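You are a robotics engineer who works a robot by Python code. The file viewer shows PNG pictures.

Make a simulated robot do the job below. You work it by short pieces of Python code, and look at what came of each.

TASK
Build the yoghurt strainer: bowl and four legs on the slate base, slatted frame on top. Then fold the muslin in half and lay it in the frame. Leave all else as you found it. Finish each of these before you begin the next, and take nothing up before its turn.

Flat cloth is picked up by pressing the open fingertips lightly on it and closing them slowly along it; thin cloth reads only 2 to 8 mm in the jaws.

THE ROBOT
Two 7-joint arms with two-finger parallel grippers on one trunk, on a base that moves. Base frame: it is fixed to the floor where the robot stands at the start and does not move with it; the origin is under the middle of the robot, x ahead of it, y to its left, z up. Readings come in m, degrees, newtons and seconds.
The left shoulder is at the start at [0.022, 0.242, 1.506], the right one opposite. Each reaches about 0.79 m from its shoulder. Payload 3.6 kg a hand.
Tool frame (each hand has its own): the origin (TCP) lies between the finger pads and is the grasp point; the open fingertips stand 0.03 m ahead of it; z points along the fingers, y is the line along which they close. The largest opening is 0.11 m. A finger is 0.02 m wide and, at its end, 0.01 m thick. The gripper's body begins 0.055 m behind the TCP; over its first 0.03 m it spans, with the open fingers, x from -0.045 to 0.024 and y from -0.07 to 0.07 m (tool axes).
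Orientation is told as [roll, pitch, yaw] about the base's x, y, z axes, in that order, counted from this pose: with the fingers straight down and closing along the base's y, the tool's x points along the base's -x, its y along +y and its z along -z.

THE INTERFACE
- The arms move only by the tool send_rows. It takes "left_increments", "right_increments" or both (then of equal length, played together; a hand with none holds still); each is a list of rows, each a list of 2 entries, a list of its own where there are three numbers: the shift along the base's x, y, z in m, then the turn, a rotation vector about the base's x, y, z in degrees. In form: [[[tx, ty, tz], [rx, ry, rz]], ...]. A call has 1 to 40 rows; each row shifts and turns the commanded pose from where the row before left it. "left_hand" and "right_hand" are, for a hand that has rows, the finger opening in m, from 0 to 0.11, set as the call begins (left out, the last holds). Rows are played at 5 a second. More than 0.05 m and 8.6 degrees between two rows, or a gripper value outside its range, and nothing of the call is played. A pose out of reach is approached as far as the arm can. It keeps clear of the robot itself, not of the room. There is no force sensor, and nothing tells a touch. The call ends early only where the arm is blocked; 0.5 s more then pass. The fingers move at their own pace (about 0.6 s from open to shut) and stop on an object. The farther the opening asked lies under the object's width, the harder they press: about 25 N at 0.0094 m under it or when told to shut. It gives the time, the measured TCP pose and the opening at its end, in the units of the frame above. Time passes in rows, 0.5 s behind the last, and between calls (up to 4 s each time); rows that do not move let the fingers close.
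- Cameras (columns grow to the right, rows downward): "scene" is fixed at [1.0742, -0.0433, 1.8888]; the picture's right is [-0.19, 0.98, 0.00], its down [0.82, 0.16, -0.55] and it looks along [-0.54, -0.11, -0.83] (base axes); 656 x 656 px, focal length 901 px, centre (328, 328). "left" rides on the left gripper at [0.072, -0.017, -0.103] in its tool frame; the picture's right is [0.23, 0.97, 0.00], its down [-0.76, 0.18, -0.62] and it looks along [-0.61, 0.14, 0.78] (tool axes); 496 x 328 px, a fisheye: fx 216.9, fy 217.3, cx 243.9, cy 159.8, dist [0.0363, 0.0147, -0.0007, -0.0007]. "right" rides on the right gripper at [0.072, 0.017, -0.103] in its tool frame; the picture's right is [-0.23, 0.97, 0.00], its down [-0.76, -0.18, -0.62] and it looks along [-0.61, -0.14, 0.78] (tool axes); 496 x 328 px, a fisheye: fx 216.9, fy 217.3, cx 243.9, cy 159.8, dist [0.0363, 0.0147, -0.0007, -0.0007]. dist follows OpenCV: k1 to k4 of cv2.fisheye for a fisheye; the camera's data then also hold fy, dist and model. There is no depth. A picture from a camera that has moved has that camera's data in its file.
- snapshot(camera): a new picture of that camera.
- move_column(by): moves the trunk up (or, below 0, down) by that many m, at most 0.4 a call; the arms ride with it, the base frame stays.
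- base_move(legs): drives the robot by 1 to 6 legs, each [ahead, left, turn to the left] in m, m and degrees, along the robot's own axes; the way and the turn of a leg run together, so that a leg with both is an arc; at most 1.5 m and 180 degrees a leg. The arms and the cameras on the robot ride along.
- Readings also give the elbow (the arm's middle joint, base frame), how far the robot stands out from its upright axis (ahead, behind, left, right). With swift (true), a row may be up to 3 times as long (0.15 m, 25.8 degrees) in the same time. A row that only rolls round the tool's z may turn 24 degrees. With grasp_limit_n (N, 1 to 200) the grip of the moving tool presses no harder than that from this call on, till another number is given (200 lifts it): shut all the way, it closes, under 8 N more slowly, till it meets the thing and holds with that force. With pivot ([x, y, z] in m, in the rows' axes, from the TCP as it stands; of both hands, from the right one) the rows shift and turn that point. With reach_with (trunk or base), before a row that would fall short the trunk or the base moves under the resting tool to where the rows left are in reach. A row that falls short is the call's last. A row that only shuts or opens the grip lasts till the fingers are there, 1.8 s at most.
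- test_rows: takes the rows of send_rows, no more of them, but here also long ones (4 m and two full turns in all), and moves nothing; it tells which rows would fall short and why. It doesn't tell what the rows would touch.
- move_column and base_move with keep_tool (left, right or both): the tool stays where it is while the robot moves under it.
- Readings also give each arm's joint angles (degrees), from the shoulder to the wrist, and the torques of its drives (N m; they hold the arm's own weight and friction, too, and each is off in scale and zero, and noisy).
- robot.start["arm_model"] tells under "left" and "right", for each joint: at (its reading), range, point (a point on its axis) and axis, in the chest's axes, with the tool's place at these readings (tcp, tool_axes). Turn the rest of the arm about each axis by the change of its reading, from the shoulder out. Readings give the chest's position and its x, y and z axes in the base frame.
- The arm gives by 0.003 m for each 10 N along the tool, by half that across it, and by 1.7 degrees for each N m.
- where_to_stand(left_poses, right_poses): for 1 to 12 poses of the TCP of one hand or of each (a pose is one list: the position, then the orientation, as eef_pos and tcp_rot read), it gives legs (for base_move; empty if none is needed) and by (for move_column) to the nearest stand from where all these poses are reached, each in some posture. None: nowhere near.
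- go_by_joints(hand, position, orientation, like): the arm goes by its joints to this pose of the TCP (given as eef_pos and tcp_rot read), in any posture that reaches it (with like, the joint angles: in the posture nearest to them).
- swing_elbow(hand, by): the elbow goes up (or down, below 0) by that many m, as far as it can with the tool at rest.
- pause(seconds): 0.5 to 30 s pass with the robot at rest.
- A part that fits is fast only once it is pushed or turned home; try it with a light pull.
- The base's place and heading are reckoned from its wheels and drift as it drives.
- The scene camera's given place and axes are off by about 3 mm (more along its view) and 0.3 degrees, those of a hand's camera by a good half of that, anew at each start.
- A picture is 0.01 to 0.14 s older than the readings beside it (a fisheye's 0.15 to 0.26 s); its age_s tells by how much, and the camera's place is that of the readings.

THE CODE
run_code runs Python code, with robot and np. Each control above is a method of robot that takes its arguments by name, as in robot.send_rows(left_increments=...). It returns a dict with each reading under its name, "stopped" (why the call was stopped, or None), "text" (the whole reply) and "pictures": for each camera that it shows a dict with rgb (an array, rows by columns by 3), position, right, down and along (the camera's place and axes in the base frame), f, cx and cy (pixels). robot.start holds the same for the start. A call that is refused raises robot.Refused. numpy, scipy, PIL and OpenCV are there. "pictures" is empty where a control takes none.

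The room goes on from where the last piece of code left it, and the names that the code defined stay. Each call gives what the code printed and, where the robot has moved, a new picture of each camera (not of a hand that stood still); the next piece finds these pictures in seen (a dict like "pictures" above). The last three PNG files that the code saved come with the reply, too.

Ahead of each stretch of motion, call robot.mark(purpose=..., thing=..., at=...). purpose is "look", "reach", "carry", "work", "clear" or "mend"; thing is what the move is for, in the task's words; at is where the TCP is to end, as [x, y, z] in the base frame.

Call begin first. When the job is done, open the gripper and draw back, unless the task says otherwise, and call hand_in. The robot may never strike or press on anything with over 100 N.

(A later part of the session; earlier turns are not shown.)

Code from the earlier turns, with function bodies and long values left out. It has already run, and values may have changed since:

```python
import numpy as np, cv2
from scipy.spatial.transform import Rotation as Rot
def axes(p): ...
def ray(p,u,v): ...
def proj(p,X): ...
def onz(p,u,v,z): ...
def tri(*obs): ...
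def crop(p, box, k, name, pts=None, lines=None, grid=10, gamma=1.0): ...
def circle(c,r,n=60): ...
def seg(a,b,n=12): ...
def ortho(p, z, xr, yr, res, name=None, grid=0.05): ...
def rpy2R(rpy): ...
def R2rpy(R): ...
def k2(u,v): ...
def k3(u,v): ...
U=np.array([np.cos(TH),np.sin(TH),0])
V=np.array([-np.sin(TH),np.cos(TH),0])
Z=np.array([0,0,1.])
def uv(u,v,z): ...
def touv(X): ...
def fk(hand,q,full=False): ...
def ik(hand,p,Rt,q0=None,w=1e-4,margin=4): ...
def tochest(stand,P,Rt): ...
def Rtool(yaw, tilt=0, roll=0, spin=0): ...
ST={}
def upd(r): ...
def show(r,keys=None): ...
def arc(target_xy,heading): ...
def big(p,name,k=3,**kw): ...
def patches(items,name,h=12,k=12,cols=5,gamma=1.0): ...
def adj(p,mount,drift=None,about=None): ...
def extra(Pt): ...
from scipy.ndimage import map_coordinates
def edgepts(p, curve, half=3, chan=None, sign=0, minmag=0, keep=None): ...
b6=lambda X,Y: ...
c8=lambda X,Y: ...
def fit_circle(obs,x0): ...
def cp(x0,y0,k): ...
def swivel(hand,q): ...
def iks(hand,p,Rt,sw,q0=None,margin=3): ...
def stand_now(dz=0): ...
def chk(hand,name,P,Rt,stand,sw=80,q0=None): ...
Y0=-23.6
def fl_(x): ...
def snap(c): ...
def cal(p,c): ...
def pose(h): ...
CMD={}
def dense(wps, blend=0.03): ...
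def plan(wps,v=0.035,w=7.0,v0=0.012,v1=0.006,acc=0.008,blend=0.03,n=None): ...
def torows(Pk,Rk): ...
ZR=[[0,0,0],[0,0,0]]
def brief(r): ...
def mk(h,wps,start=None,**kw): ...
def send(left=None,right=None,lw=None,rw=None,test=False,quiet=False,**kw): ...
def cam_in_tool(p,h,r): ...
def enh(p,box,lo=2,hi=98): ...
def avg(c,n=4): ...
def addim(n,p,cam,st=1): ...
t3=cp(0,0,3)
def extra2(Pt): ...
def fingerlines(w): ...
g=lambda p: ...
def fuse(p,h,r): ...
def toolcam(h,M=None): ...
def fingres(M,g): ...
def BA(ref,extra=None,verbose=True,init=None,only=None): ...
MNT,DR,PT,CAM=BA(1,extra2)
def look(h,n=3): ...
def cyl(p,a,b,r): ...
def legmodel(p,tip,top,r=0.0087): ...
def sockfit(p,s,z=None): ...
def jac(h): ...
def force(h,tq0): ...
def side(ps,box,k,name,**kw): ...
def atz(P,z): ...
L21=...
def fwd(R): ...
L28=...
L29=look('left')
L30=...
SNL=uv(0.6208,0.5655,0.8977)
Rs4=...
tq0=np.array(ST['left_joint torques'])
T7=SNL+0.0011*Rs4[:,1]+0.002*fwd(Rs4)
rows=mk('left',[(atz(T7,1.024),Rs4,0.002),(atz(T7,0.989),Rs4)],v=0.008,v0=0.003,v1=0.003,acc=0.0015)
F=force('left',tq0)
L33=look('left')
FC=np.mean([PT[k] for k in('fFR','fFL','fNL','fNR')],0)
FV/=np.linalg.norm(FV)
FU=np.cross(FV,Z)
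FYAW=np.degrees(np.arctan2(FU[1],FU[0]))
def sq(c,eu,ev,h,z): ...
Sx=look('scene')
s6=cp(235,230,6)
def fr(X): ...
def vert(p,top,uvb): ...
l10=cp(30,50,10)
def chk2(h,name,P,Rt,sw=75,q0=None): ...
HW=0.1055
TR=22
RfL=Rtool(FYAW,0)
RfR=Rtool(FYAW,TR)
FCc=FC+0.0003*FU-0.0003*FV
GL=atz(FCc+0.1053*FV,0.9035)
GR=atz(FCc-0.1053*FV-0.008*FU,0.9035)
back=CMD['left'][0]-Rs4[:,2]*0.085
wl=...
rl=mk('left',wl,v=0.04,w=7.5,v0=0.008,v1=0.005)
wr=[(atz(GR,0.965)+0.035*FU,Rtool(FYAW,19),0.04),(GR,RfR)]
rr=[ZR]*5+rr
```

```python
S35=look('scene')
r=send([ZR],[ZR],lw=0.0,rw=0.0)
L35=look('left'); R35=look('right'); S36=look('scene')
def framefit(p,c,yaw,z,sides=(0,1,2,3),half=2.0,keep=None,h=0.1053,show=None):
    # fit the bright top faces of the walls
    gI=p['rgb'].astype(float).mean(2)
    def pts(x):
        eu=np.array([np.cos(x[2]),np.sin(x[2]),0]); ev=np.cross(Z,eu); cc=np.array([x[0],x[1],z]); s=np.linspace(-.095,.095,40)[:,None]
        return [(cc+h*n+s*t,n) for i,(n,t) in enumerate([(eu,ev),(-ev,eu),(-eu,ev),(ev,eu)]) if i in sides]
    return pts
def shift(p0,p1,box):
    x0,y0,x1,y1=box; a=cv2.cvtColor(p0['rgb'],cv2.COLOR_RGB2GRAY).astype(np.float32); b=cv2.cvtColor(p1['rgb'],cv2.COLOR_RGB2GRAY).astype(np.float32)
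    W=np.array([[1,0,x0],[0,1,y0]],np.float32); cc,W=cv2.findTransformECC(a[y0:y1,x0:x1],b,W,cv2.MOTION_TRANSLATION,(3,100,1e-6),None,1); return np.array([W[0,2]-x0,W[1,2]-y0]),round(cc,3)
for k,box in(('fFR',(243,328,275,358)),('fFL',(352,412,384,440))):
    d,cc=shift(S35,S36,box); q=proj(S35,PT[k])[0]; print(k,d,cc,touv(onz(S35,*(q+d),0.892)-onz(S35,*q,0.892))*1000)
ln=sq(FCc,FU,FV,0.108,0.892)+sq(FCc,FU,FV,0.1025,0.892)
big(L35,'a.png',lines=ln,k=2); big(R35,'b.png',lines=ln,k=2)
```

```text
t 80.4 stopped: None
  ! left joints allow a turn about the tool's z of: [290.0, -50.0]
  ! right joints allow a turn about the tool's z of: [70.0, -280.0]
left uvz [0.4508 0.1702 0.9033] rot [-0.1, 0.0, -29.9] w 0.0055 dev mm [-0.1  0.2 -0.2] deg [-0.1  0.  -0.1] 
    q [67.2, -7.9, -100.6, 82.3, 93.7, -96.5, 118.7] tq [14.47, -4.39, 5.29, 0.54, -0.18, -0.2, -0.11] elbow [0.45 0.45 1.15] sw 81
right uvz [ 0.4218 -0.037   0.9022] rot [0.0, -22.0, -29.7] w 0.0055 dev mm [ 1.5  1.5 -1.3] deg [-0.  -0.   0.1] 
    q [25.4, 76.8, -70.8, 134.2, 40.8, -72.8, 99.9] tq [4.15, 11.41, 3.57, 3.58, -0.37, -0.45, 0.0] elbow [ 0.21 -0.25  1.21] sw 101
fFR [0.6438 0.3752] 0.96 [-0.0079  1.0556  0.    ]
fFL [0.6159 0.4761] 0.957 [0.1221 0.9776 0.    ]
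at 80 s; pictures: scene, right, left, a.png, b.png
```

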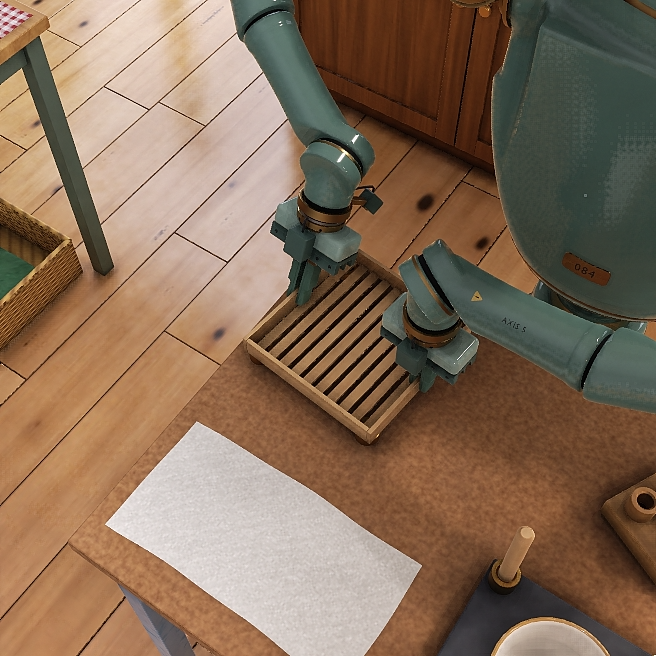

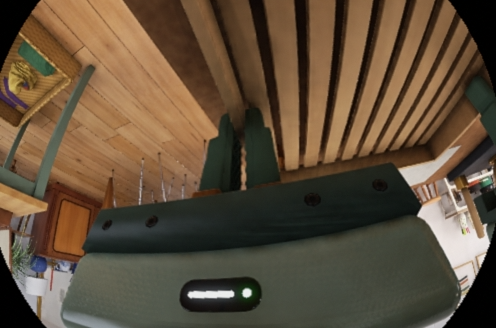

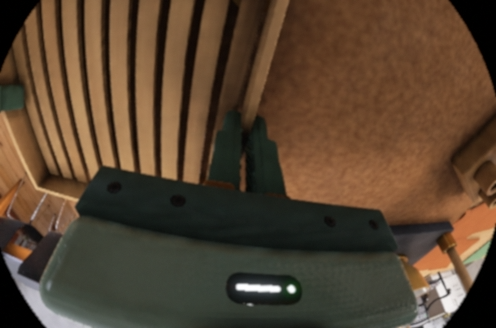

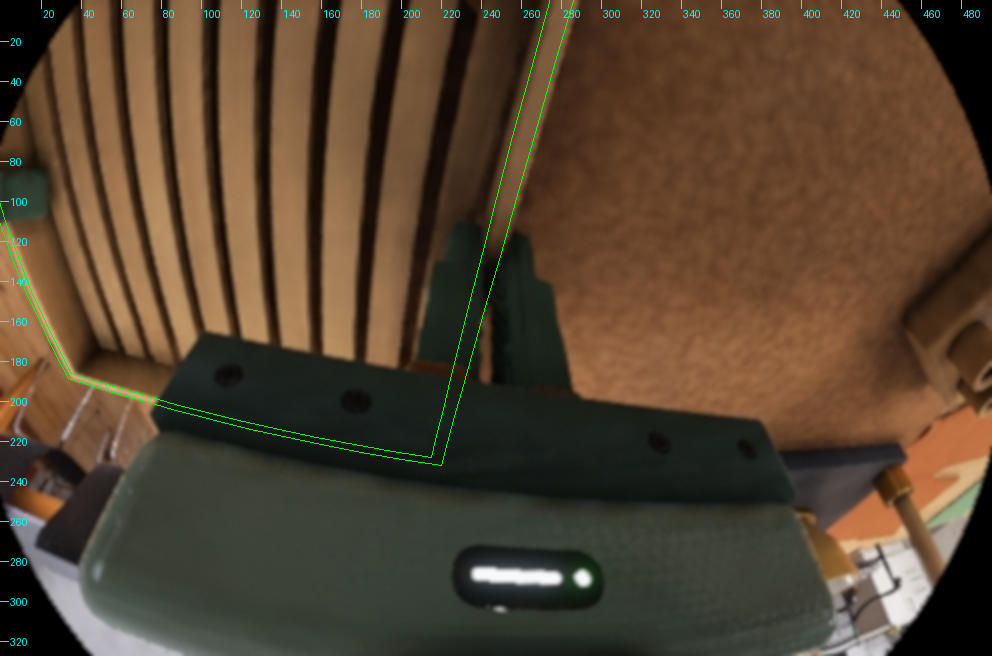

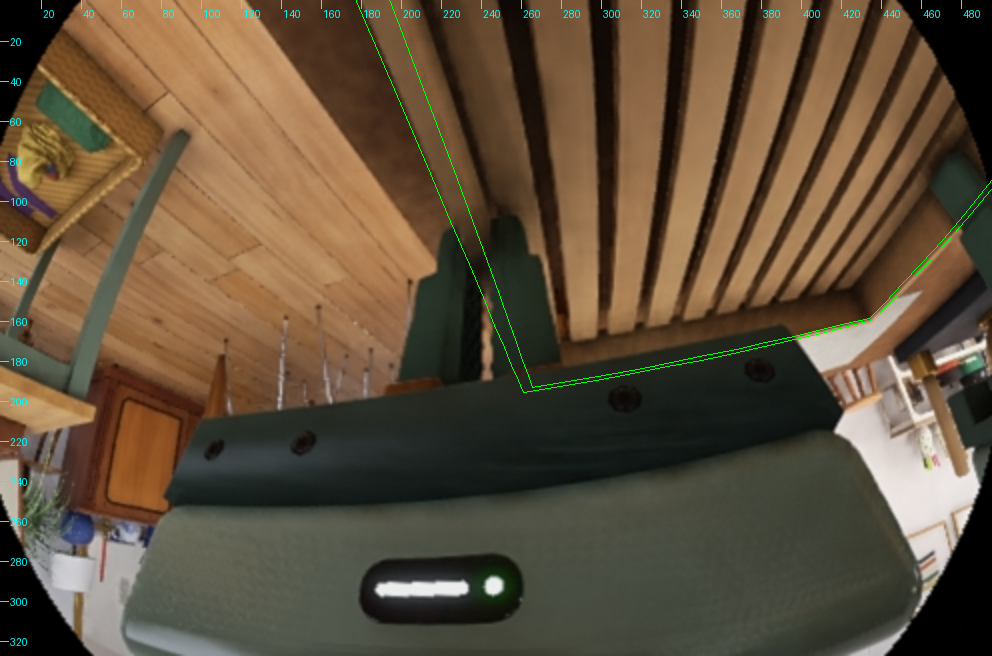

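```python
def Rz_(a): return Rot.from_euler('z',a,degrees=True).as_matrix()
FCg=atz(FCc+0.001*V,0.892); Rf0=Rz_(FYAW)
OFF={'left':(Rf0.T@(GL+uv(0,0.0006,-0.0005)-FCg),Rf0.T@RfL),'right':(Rf0.T@(GR+uv(0.0014,0.0011,-0.0013)-FCg),Rf0.T@RfR)}
def both(wps,start,**kw):
    Pk,Rk=plan([start]+wps,**kw); out=[]
    for h in('left','right'):
        Ph=Pk+Rk.apply(OFF[h][0]); Rh=Rk*Rot.from_matrix(OFF[h][1])
        Ph[0]=CMD[h][0]; Rm=Rh.as_matrix(); Rm[0]=CMD[h][1]
        out.append(torows(Ph,Rot.from_matrix(Rm)))
    return out
FT=uv(0.7130,0.4733,0.892+0.181); Rft=Rz_(Y0)
wps=[(FCg+uv(0.004,0.002,0.03),Rf0,0.015),(uv(0.56,0.13,0.892+0.14),Rz_(FYAW+2),0.06),(uv(0.665,0.235,0.892+0.205),Rz_(Y0-1.5),0.06),(atz(FT,0.892+0.203),Rft,0.018),(FT,Rft)]
rl,rr=both(wps,(FCg,Rf0),v=0.028,v0=0.005,v1=0.003,acc=0.004); print(len(rl))
Pk,Rk=plan([(FCg,Rf0)]+wps,v=0.028,v0=0.005,v1=0.003,acc=0.004); print(np.array([touv(x)-[0,0,0.044] for x in Pk]).round(3)[::2])
dn=[[[0,0,-0.035],[0,0,0]]]
if send(rl+dn,rr+dn,test=True):
    robot.mark(purpose='carry',thing='slatted frame',at=fl_(atz(FT,1.052)+Rft@OFF['left'][0]))
    r=send(rl,rr)
    L37=look('left'); R37=look('right'); S37=look('scene')
    ln=sq(FT,U,V,0.108,FT[2])+sq(FT,U,V,0.1025,FT[2])
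    lg=lambda p:sum([cyl(p,PT[k],atz(PT[k],1.022),0.0087) for k in('sFR','sFL','sNR','sNL')],[])
    big(L37,'a.png',lines=ln+lg(L37)); big(R37,'b.png',lines=ln+lg(R37)); crop(S37,(420,440,656,656),5,'c.png',lines=ln+lg(S37))
```

```text
28
[[0.44  0.066 0.848]
 [0.442 0.067 0.865]
 [0.458 0.076 0.891]
 [0.49  0.093 0.922]
 [0.527 0.112 0.956]
 [0.564 0.137 0.987]
 [0.6   0.17  1.012]
 [0.635 0.205 1.034]
 [0.663 0.249 1.049]
 [0.678 0.301 1.052]
 [0.689 0.354 1.052]
 [0.7   0.407 1.052]
 [0.708 0.45  1.051]
 [0.713 0.473 1.042]
 [0.713 0.473 1.029]]
every row is in reach
t 86.4 stopped: None
  ! left joints allow a turn about the tool's z of: [250.0, -110.0]
  ! right joints allow a turn about the tool's z of: [80.0, -260.0]
left uvz [0.7154 0.5798 1.0817] rot [-0.2, 0.0, -23.1] w 0.0055 dev mm [ 2.4  1.6 -2.3] deg [-0.2  0.1  0.5] 
    q [84.4, 37.6, -76.6, 67.0, 118.4, -115.1, 67.6] tq [18.72, -2.0, 5.45, -0.15, 0.27, 0.08, -0.25] elbow [0.45 0.69 1.26] sw 79
right uvz [0.7101 0.3693 1.0826] rot [-0.3, -21.6, -23.2] w 0.0055 dev mm [ 3.7  1.  -0.6] deg [-0.1  0.5  0.3] 
    q [79.5, -12.7, -70.0, 51.6, 79.3, -105.7, 91.1] tq [17.74, -2.6, 5.52, 4.62, -0.56, 0.77, 0.24] elbow [0.47 0.14 1.23] sw 66
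at 86 s; pictures: scene, right, left, a.png, b.png, c.png
```

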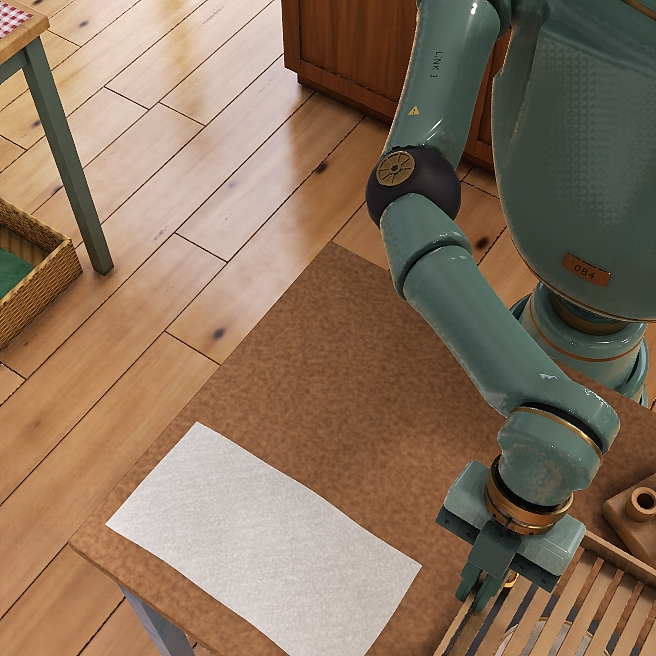

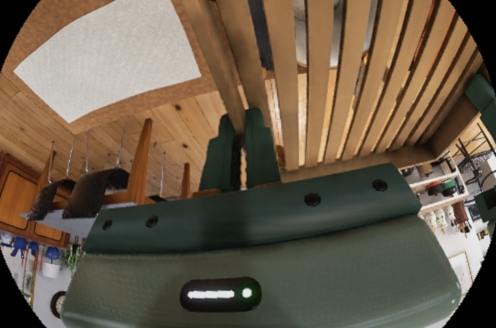

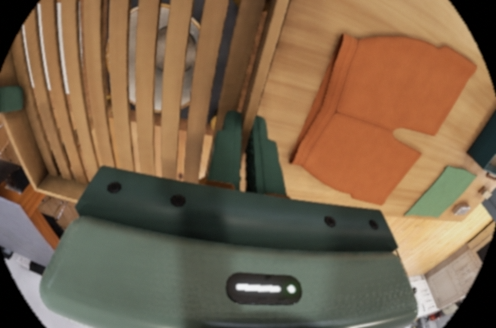

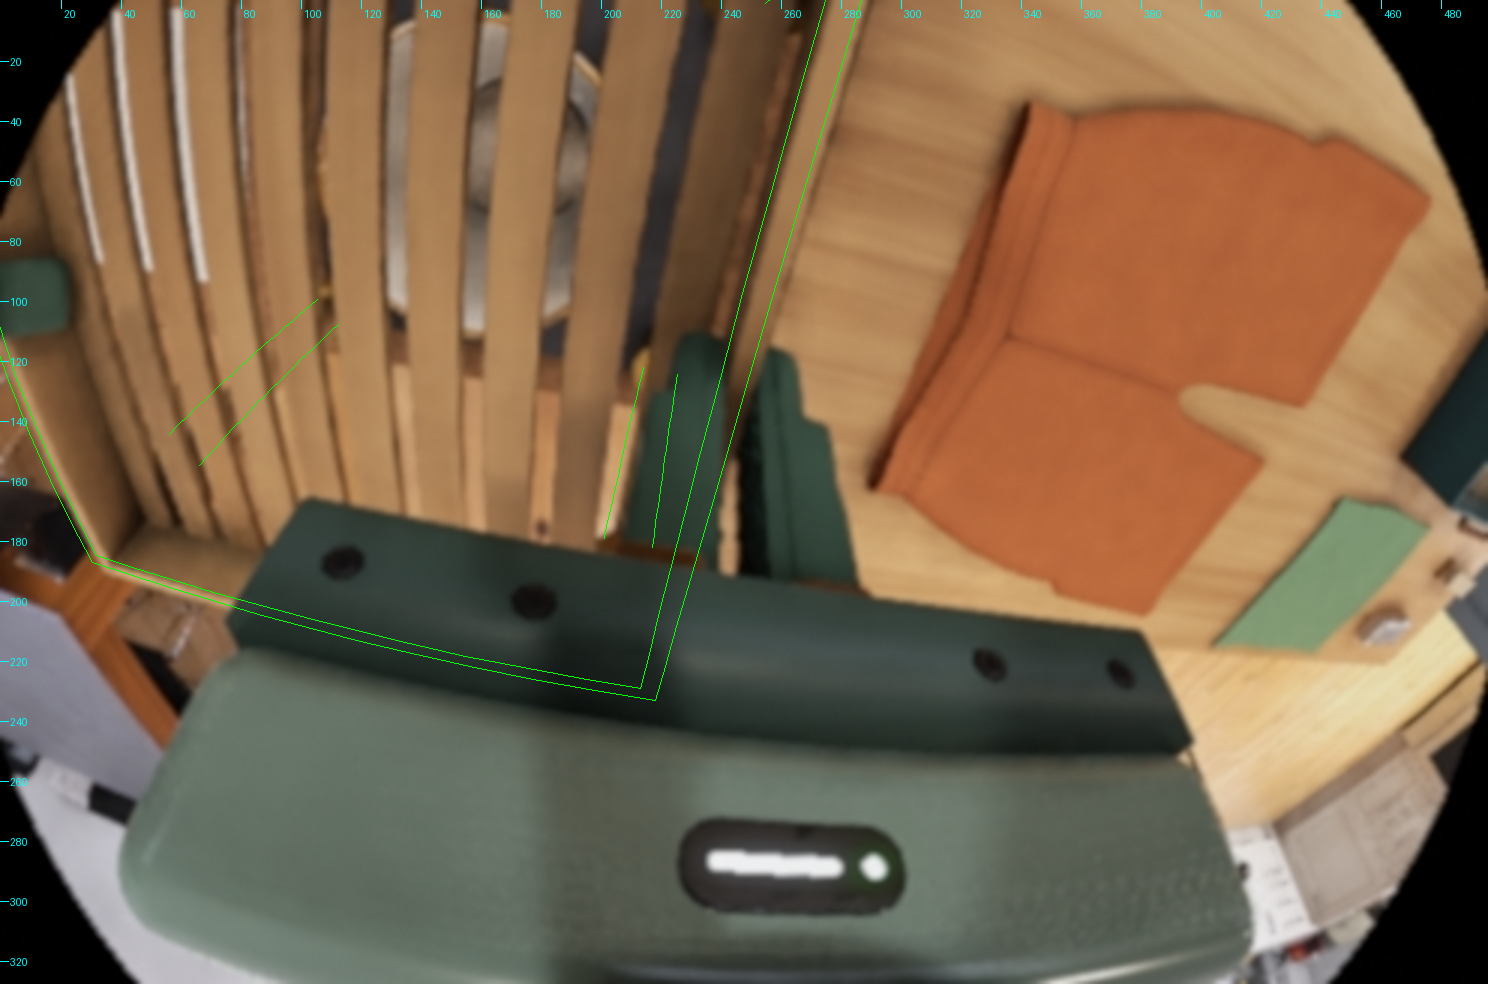

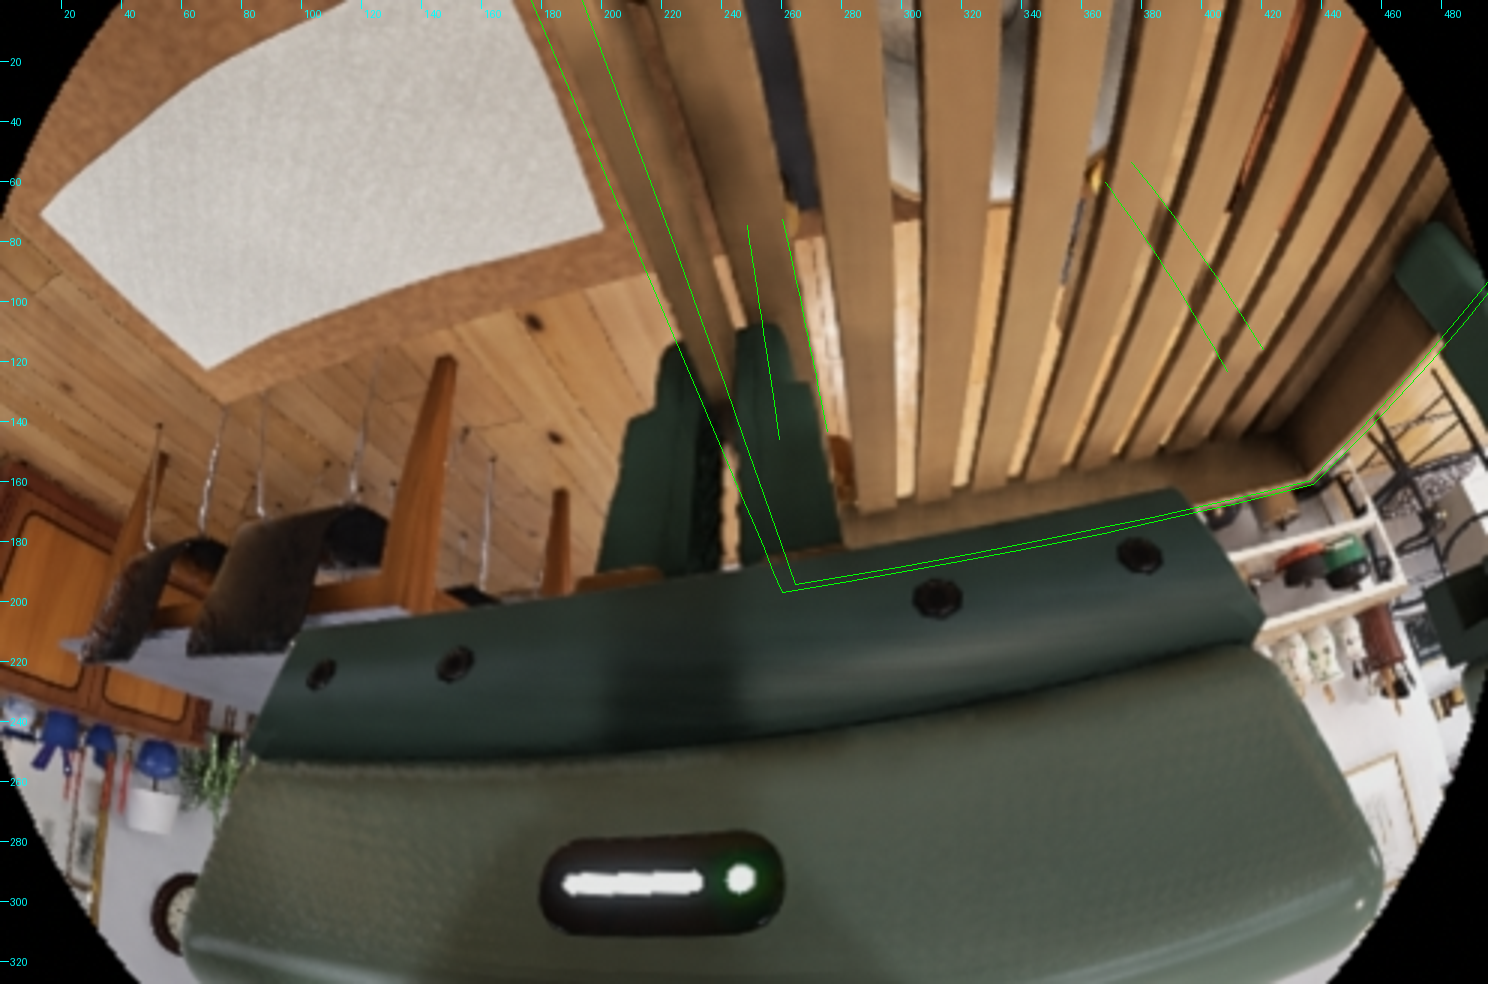

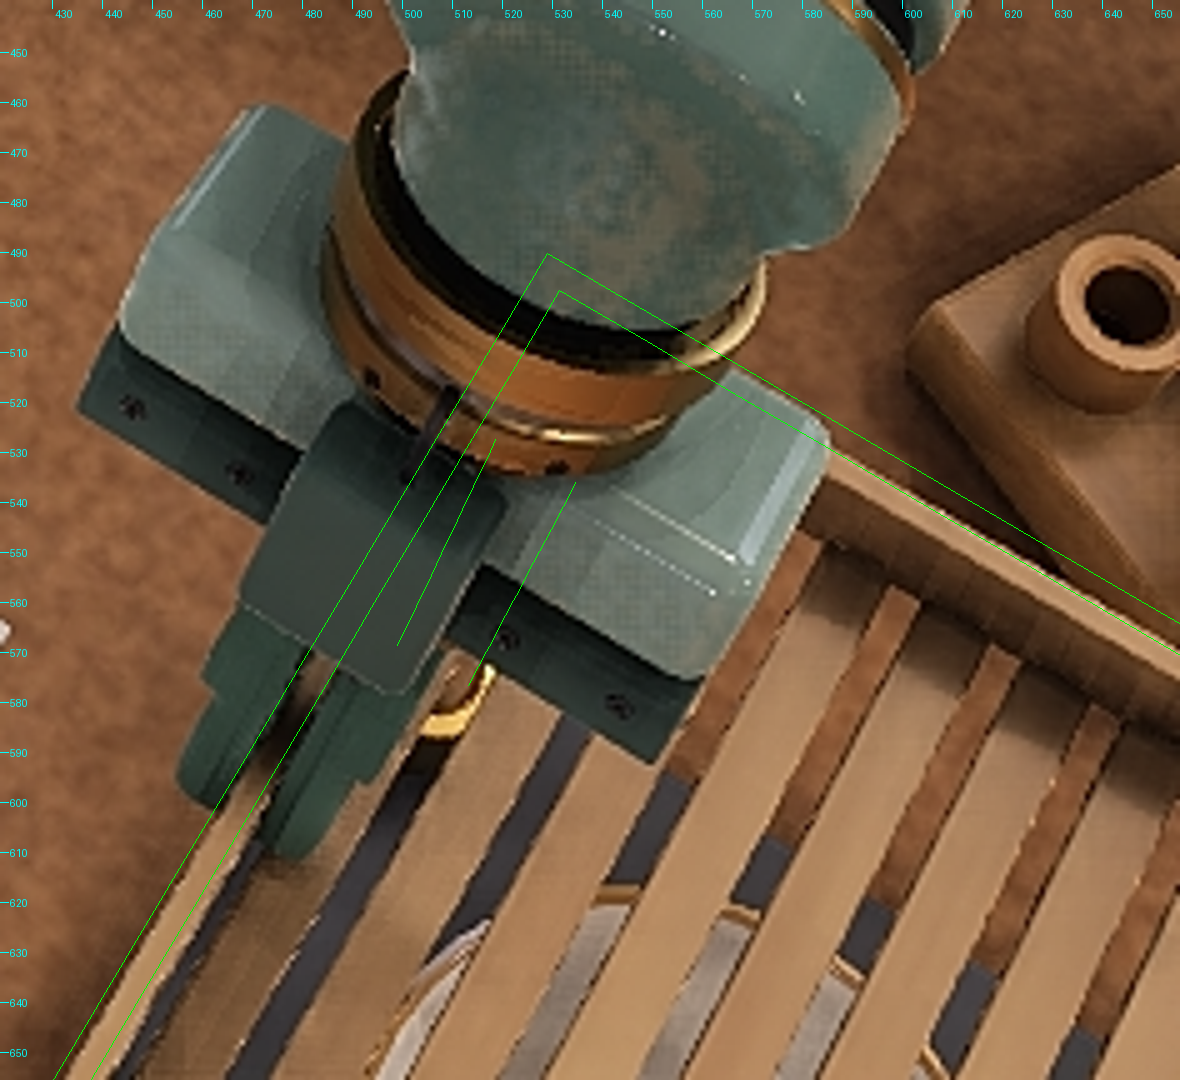

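```python
print('in-hand shift L far corner',shift(L35,L37,(28,150,70,184)),'R far corner',shift(R35,R37,(380,120,440,156)), 'R far wall',shift(R35,R37,(300,140,370,165)))
def wall(p,c,eu,ev,side,z,s0,s1,n=30):
    nn,tt={'far':(eu,ev),'near':(-eu,ev),'left':(ev,eu),'right':(-ev,eu)}[side]
    gI=p['rgb'].astype(float).mean(2); ds=np.arange(0.092,0.120,0.0002); out=[]
    for s in np.linspace(s0,s1,n):
        q=proj(p,atz(c,z)+s*tt+ds[:,None]*nn); out.append(map_coordinates(gI,[q[:,1],q[:,0]],order=1))
    pr=np.mean(out,0); g=np.gradient(np.convolve(pr,np.ones(3)/3,'same'))[3:-3]; d=ds[3:-3]
    return round(d[np.argmax(g)]*1000,1),round(d[np.argmin(g)]*1000,1)
zf=1.0716
print('near',wall(S37,FT,U,V,'near',zf,-0.035,0.0),wall(S37,FT,U,V,'near',zf,0.0,0.025))
print('right',wall(S37,FT,U,V,'right',zf,0.015,0.035),wall(S37,FT,U,V,'right',zf,0.035,0.055))
print('ref on table: near',wall(Sx,FCc,FU,FV,'near',0.892,-0.09,0.09),'far',wall(Sx,FCc,FU,FV,'far',0.892,-0.09,0.09),'right',wall(Sx,FCc,FU,FV,'right',0.892,-0.09,0.09),'left',wall(Sx,FCc,FU,FV,'left',0.892,-0.09,0.09))
crop(enh(S35,(505,520,545,560)),(485,515,550,600),12,'a.png',grid=5,lines=[circle(atz(PT['sNR'],1.022),0.0062),circle(atz(PT['sNR'],1.017),0.0088),circle(PT['sNR'],0.0165)])
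for p,nm in((L37,'L'),(R37,'R')):
    print(nm,[ (k,(touv(onz(p,*q,0.8488))-touv(PT[k]))*1000) for k,q in ([('cFL',t3(604,229)),('cFR',t3(207,371)),('cNR',t3(40,213))] if nm=='R' else [])])
print('L far',wall(L37,FT,U,V,'far',zf,-0.09,-0.04),'L35',wall(L35,FCg,FU,FV,'far',0.892,-0.09,-0.04))
print('L left',wall(L37,FT,U,V,'left',zf,-0.07,-0.03),'L35',wall(L35,FCg,FU,FV,'left',0.892,-0.07,-0.03))
print('R right',wall(R37,FT,U,V,'right',zf,-0.07,-0.03),'R35',wall(R35,FCg,FU,FV,'right',0.892,-0.07,-0.03))
```

```text
in-hand shift L far corner (array([-1.4547, -1.0381], dtype=float32), 0.926) R far corner (array([ 3.0767, -3.728 ], dtype=float32), 0.901) R far wall (array([ 5.0515, -4.026 ], dtype=float32), 0.674)
near (np.float64(98.4), np.float64(104.0)) (np.float64(98.6), np.float64(104.0))
right (np.float64(100.4), np.float64(106.8)) (np.float64(100.2), np.float64(106.8))
ref on table: near (np.float64(102.4), np.float64(108.0)) far (np.float64(102.6), np.float64(108.2)) right (np.float64(103.2), np.float64(108.8)) left (np.float64(101.8), np.float64(115.2))
L []
R [('cFL', array([-1.4974, -0.0855, -0.1821])), ('cFR', array([-0.5074,  4.4748, -0.2079])), ('cNR', array([0.8357, 5.3569, 0.0418]))]
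L far (np.float64(106.4), np.float64(113.0)) L35 (np.float64(101.2), np.float64(107.8))
L left (np.float64(103.8), np.float64(109.4)) L35 (np.float64(99.6), np.float64(108.2))
R right (np.float64(95.8), np.float64(97.6)) R35 (np.float64(98.8), np.float64(108.2))
at 86 s; pictures: a.png
```

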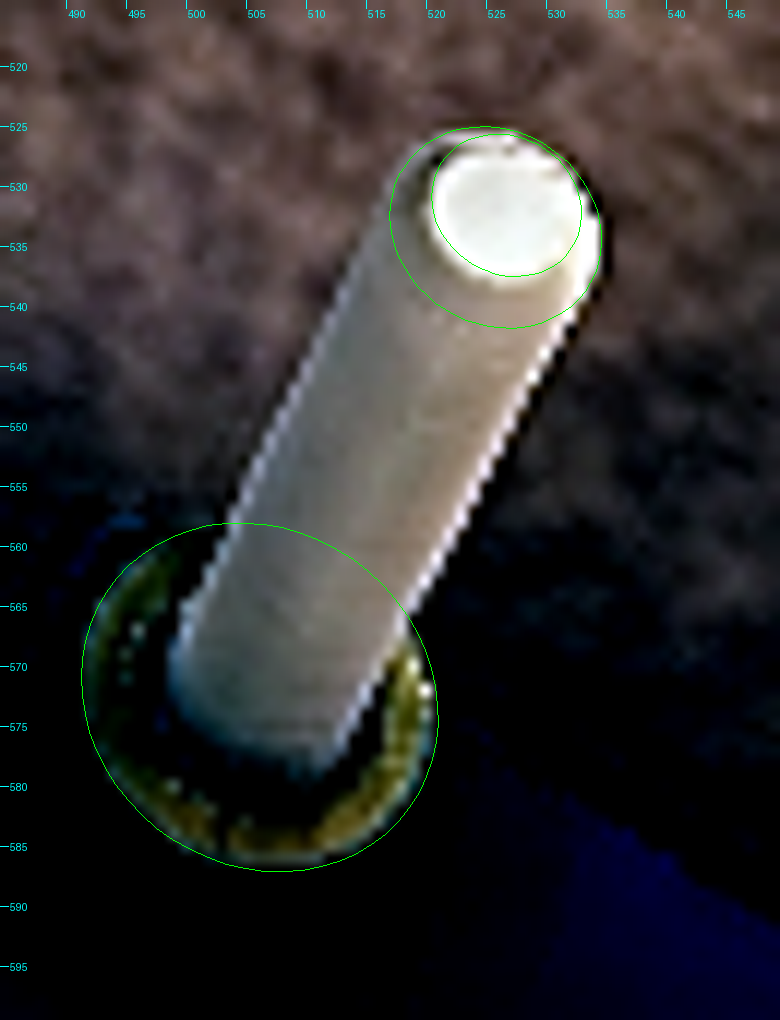

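```python
FT2=FT+uv(-0.0042,-0.0018,-0.003); Rft2=Rz_(Y0-0.35)
rl,rr=both([(FT2,Rft2)],(FT,Rft),v=0.003,v0=0.003,v1=0.002,acc=0.002); print(len(rl))
r=send(rl,rr)
S38=look('scene'); TG=uv(0.7124,0.4731,0)
zf=0.892+(ST['left_eef_pos'][2]-0.9030+ST['right_eef_pos'][2]-0.9022)/2; print(zf)
print('near',wall(S38,TG,U,V,'near',zf,-0.03,0.0),wall(S38,TG,U,V,'near',zf,0.0,0.025))
print('right',wall(S38,TG,U,V,'right',zf,0.015,0.035),wall(S38,TG,U,V,'right',zf,0.035,0.055))
```

```text
2
t 87.1 stopped: None
  ! left joints allow a turn about the tool's z of: [260.0, -110.0]
  ! right joints allow a turn about the tool's z of: [80.0, -260.0]
left uvz [0.7105 0.5781 1.0782] rot [-0.1, 0.1, -23.6] w 0.0055 dev mm [ 1.   1.7 -2.8] deg [-0.1  0.1  0.4] 
    q [84.0, 38.2, -76.7, 68.5, 118.2, -114.7, 67.9] tq [18.13, -2.47, 5.47, -0.18, 0.45, 0.17, -0.26] elbow [0.45 0.7  1.26] sw 79
right uvz [0.7041 0.3686 1.0805] rot [-0.3, -21.6, -23.7] w 0.0055 dev mm [2.6 2.1 0.3] deg [-0.1  0.5  0.1] 
    q [78.7, -11.7, -70.3, 54.2, 79.5, -107.0, 93.4] tq [17.84, -4.13, 5.56, 4.74, -0.36, 0.84, 0.18] elbow [0.47 0.13 1.22] sw 65
1.06875
near (np.float64(102.6), np.float64(108.2)) (np.float64(102.6), np.float64(108.0))
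right (np.float64(102.2), np.float64(109.0)) (np.float64(102.4), np.float64(109.0))
at 87 s; pictures: scene, right, left
```

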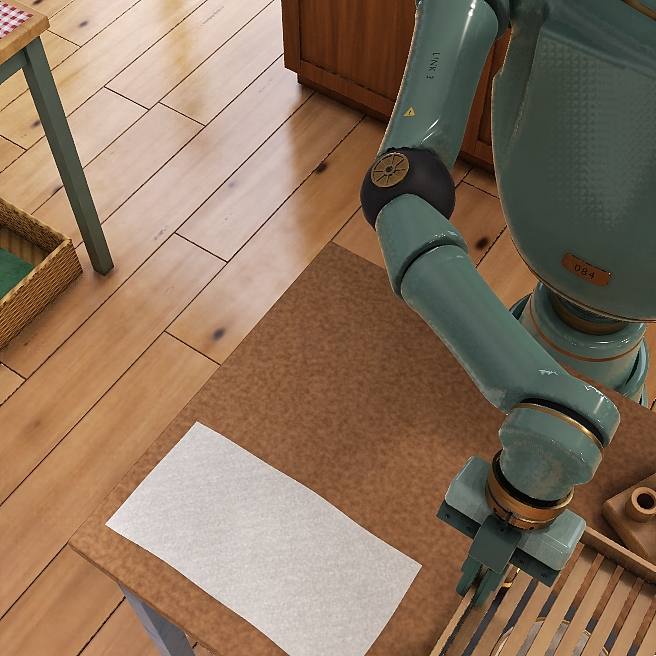

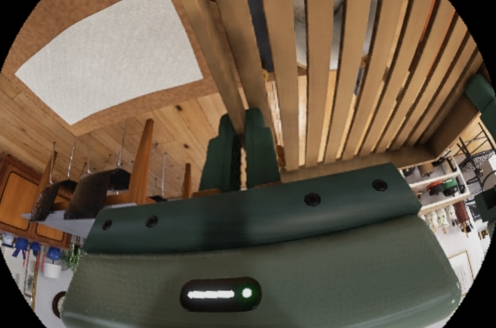

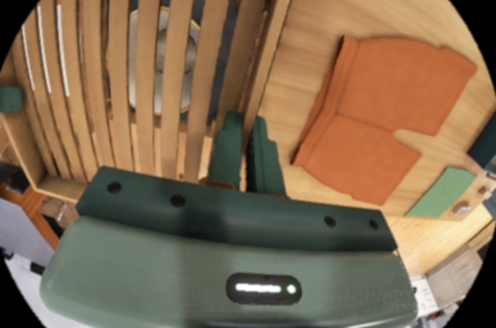

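```python
tqL=np.array(ST['left_joint torques']); tqR=np.array(ST['right_joint torques'])
FT3=atz(FT2,1.048)
rl,rr=both([(FT3,Rft2)],(FT2,Rft2),v=0.004,v0=0.003,v1=0.002,acc=0.001); print(len(rl))
robot.mark(purpose='work',thing='slatted frame',at=fl_(FT3+Rft2@OFF['left'][0]))
r=send(rl,rr); print('F',force('left',tqL),force('right',tqR))
S39=look('scene'); L39=look('left'); R39=look('right')
zf=0.892+(ST['left_eef_pos'][2]-0.9030+ST['right_eef_pos'][2]-0.9022)/2; print(zf)
print('near',wall(S39,TG,U,V,'near',zf,-0.03,0.0),wall(S39,TG,U,V,'near',zf,0.0,0.025))
print('right',wall(S39,TG,U,V,'right',zf,0.015,0.035),wall(S39,TG,U,V,'right',zf,0.035,0.055))
side([L37,L39],(0,120,120,220),6,'a.png'); side([R37,R39],(360,100,480,200),6,'b.png')
```

```text
7
t 88.9 stopped: None
  ! left joints allow a turn about the tool's z of: [250.0, -110.0]
  ! right joints allow a turn about the tool's z of: [80.0, -260.0]
left uvz [0.7112 0.5771 1.0602] rot [0.0, 0.1, -23.9] w 0.0055 dev mm [1.8 0.7 1.2] deg [0.  0.1 0.1] 
    q [81.9, 37.5, -76.5, 67.4, 115.7, -112.4, 66.0] tq [16.95, 0.5, 4.65, -1.41, -0.39, -0.19, -0.19] elbow [0.45 0.69 1.25] sw 79
right uvz [0.7039 0.3672 1.0591] rot [0.0, -21.7, -23.9] w 0.0055 dev mm [2.3 0.7 0.9] deg [0.1 0.3 0. ] 
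    q [76.6, -11.4, -71.3, 53.9, 77.0, -104.0, 92.4] tq [16.8, -2.18, 4.88, 3.05, -0.61, -0.24, 0.04] elbow [0.46 0.13 1.22] sw 65
F [ 1.9  4.3 -2.8] [-2.7 -5.9 -0.6]
1.04905
near (np.float64(102.4), np.float64(108.0)) (np.float64(102.4), np.float64(107.8))
right (np.float64(103.2), np.float64(110.2)) (np.float64(104.4), np.float64(110.4))
at 89 s; pictures: scene, right, left, a.png, b.png
```

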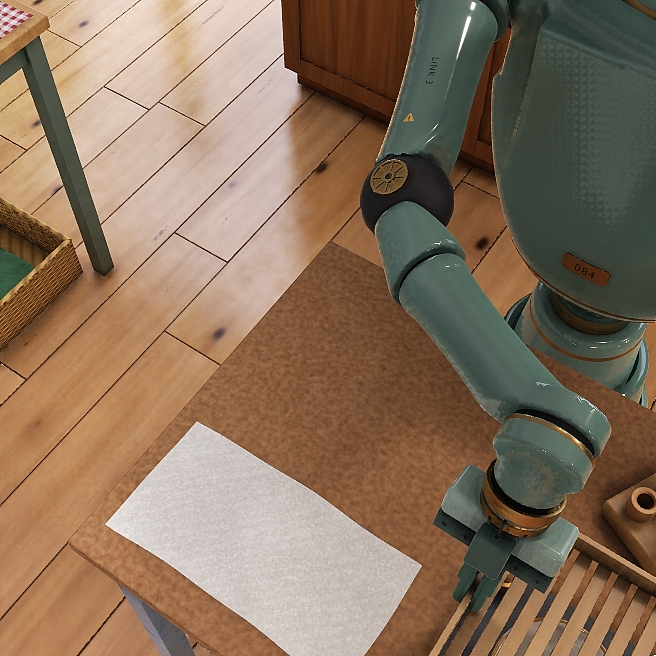

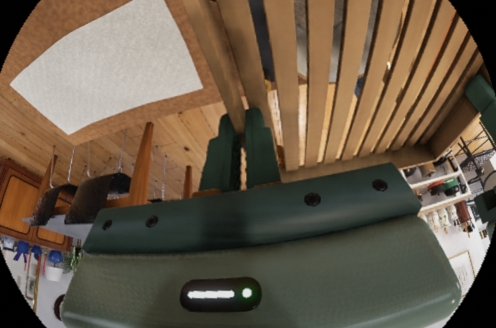

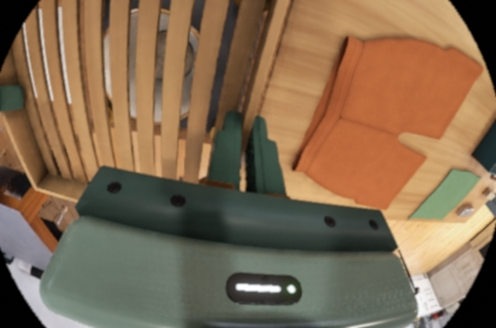

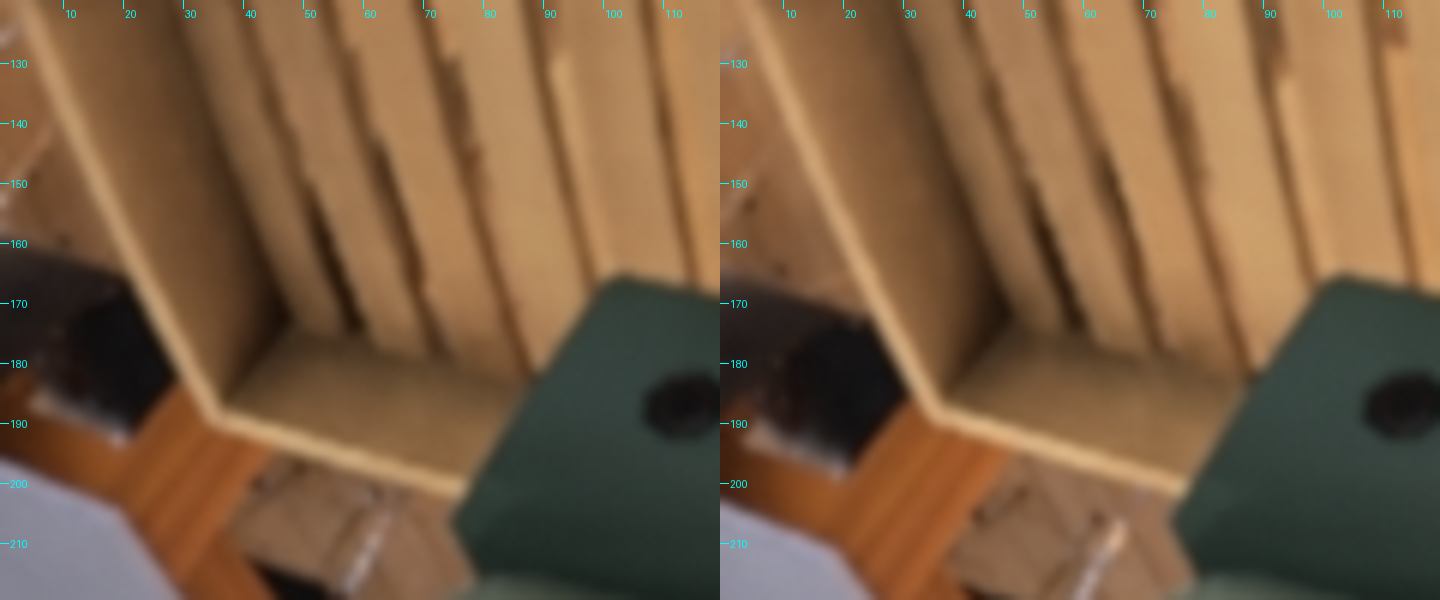

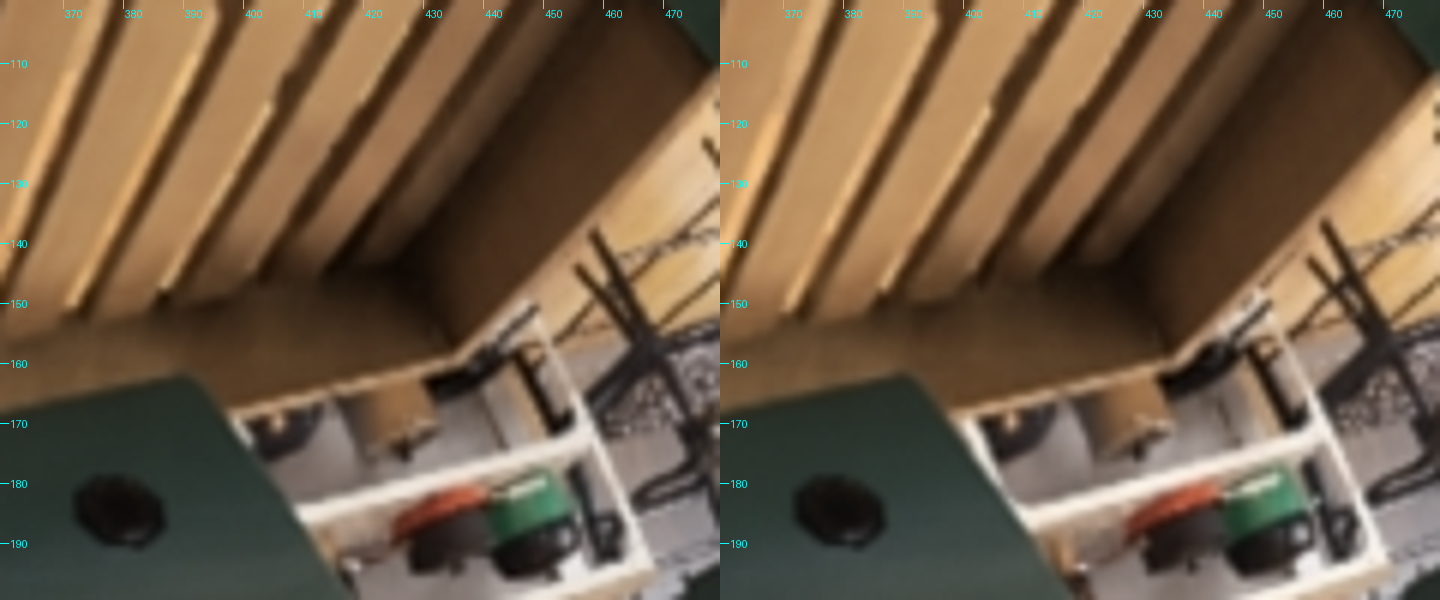

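```python
FT4=atz(FT2,1.0425)+0.0005*V
rl,rr=both([(FT4,Rft2)],(FT3,Rft2),v=0.003,v0=0.003,v1=0.002,acc=0.001); print(len(rl))
r=send(rl,rr); print('F',force('left',tqL),force('right',tqR))
S40=look('scene'); L40=look('left'); R40=look('right')
zf=0.892+(ST['left_eef_pos'][2]-0.9030+ST['right_eef_pos'][2]-0.9022)/2; print(zf)
print('near',wall(S40,TG,U,V,'near',zf,-0.03,0.0),wall(S40,TG,U,V,'near',zf,0.0,0.025))
print('right',wall(S40,TG,U,V,'right',zf,0.015,0.035),wall(S40,TG,U,V,'right',zf,0.035,0.055))
print(shift(S39,S40,(585,535,640,600)),shift(L39,L40,(28,150,70,184)),shift(R39,R40,(380,120,440,156)))
```

```text
3
t 89.8 stopped: None
  ! left joints allow a turn about the tool's z of: [240.0, -110.0]
  ! right joints allow a turn about the tool's z of: [80.0, -260.0]
left uvz [0.7103 0.5781 1.0602] rot [0.1, 0.1, -23.8] w 0.0055 dev mm [0.8 1.2 6.7] deg [0.1 0.1 0.1] 
    q [81.8, 37.4, -76.5, 67.1, 115.6, -112.4, 65.8] tq [12.33, -1.05, 2.22, -0.97, 0.28, 0.33, -0.18] elbow [0.45 0.69 1.24] sw 79
right uvz [0.7024 0.3675 1.0593] rot [-0.1, -22.2, -23.8] w 0.0055 dev mm [0.9 0.5 6.6] deg [-0.2 -0.1  0.1] 
    q [76.5, -11.6, -71.4, 53.6, 76.4, -103.4, 92.1] tq [11.1, -3.1, 2.59, 1.78, 0.22, 0.62, 0.05] elbow [0.47 0.13 1.21] sw 65
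F [  0.9   1.1 -11.4] [  0.4  -0.8 -13.1]
1.04915
near (np.float64(103.4), np.float64(108.8)) (np.float64(103.4), np.float64(108.8))
right (np.float64(102.4), np.float64(109.4)) (np.float64(103.6), np.float64(109.4))
(array([ 1.0425, -0.436 ], dtype=float32), 0.976) (array([-0.0642, -0.1534], dtype=float32), 0.999) (array([-0.1404, -0.0454], dtype=float32), 0.997)
at 90 s; pictures: scene
```

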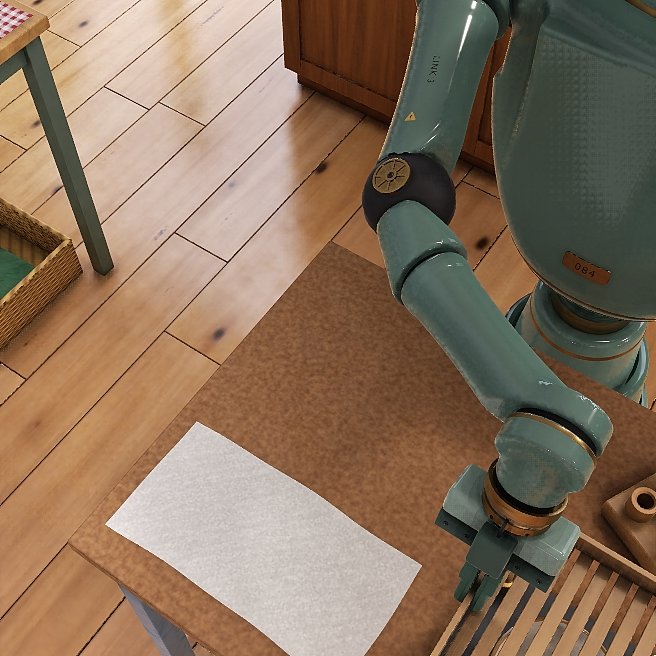

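```python
bx=np.array([*ST['robot x, y, heading'][:2],0]); print(touv(bx),ST['stands out'],ST['robot x, y, heading'])
ln=[circle(bx+[0,0,0.05],0.27),circle(bx+[0,0,0.05],0.32)]
tl=[uv(0.355,0.575,0),uv(0.355,-0.045,0)]
crop(S35,(380,180,656,480),4,'a.png',lines=ln,gamma=.7,grid=20)
side([L21,L30],(0,0,240,200),3,'b.png',lines=ln+[seg(t,t+[0,0,.8]) for t in tl],gamma=.7,grid=20)
ortho(Sx,0.8488,(0.58,0.9),(-0.1,0.38),0.0004,'c.png')
```

```text
[0.1381 0.2883 0.    ] [0.628, 0.322, 0.479, 0.305] [0.242, 0.2089, -24.6]
at 90 s; pictures: a.png, b.png, c.png
```

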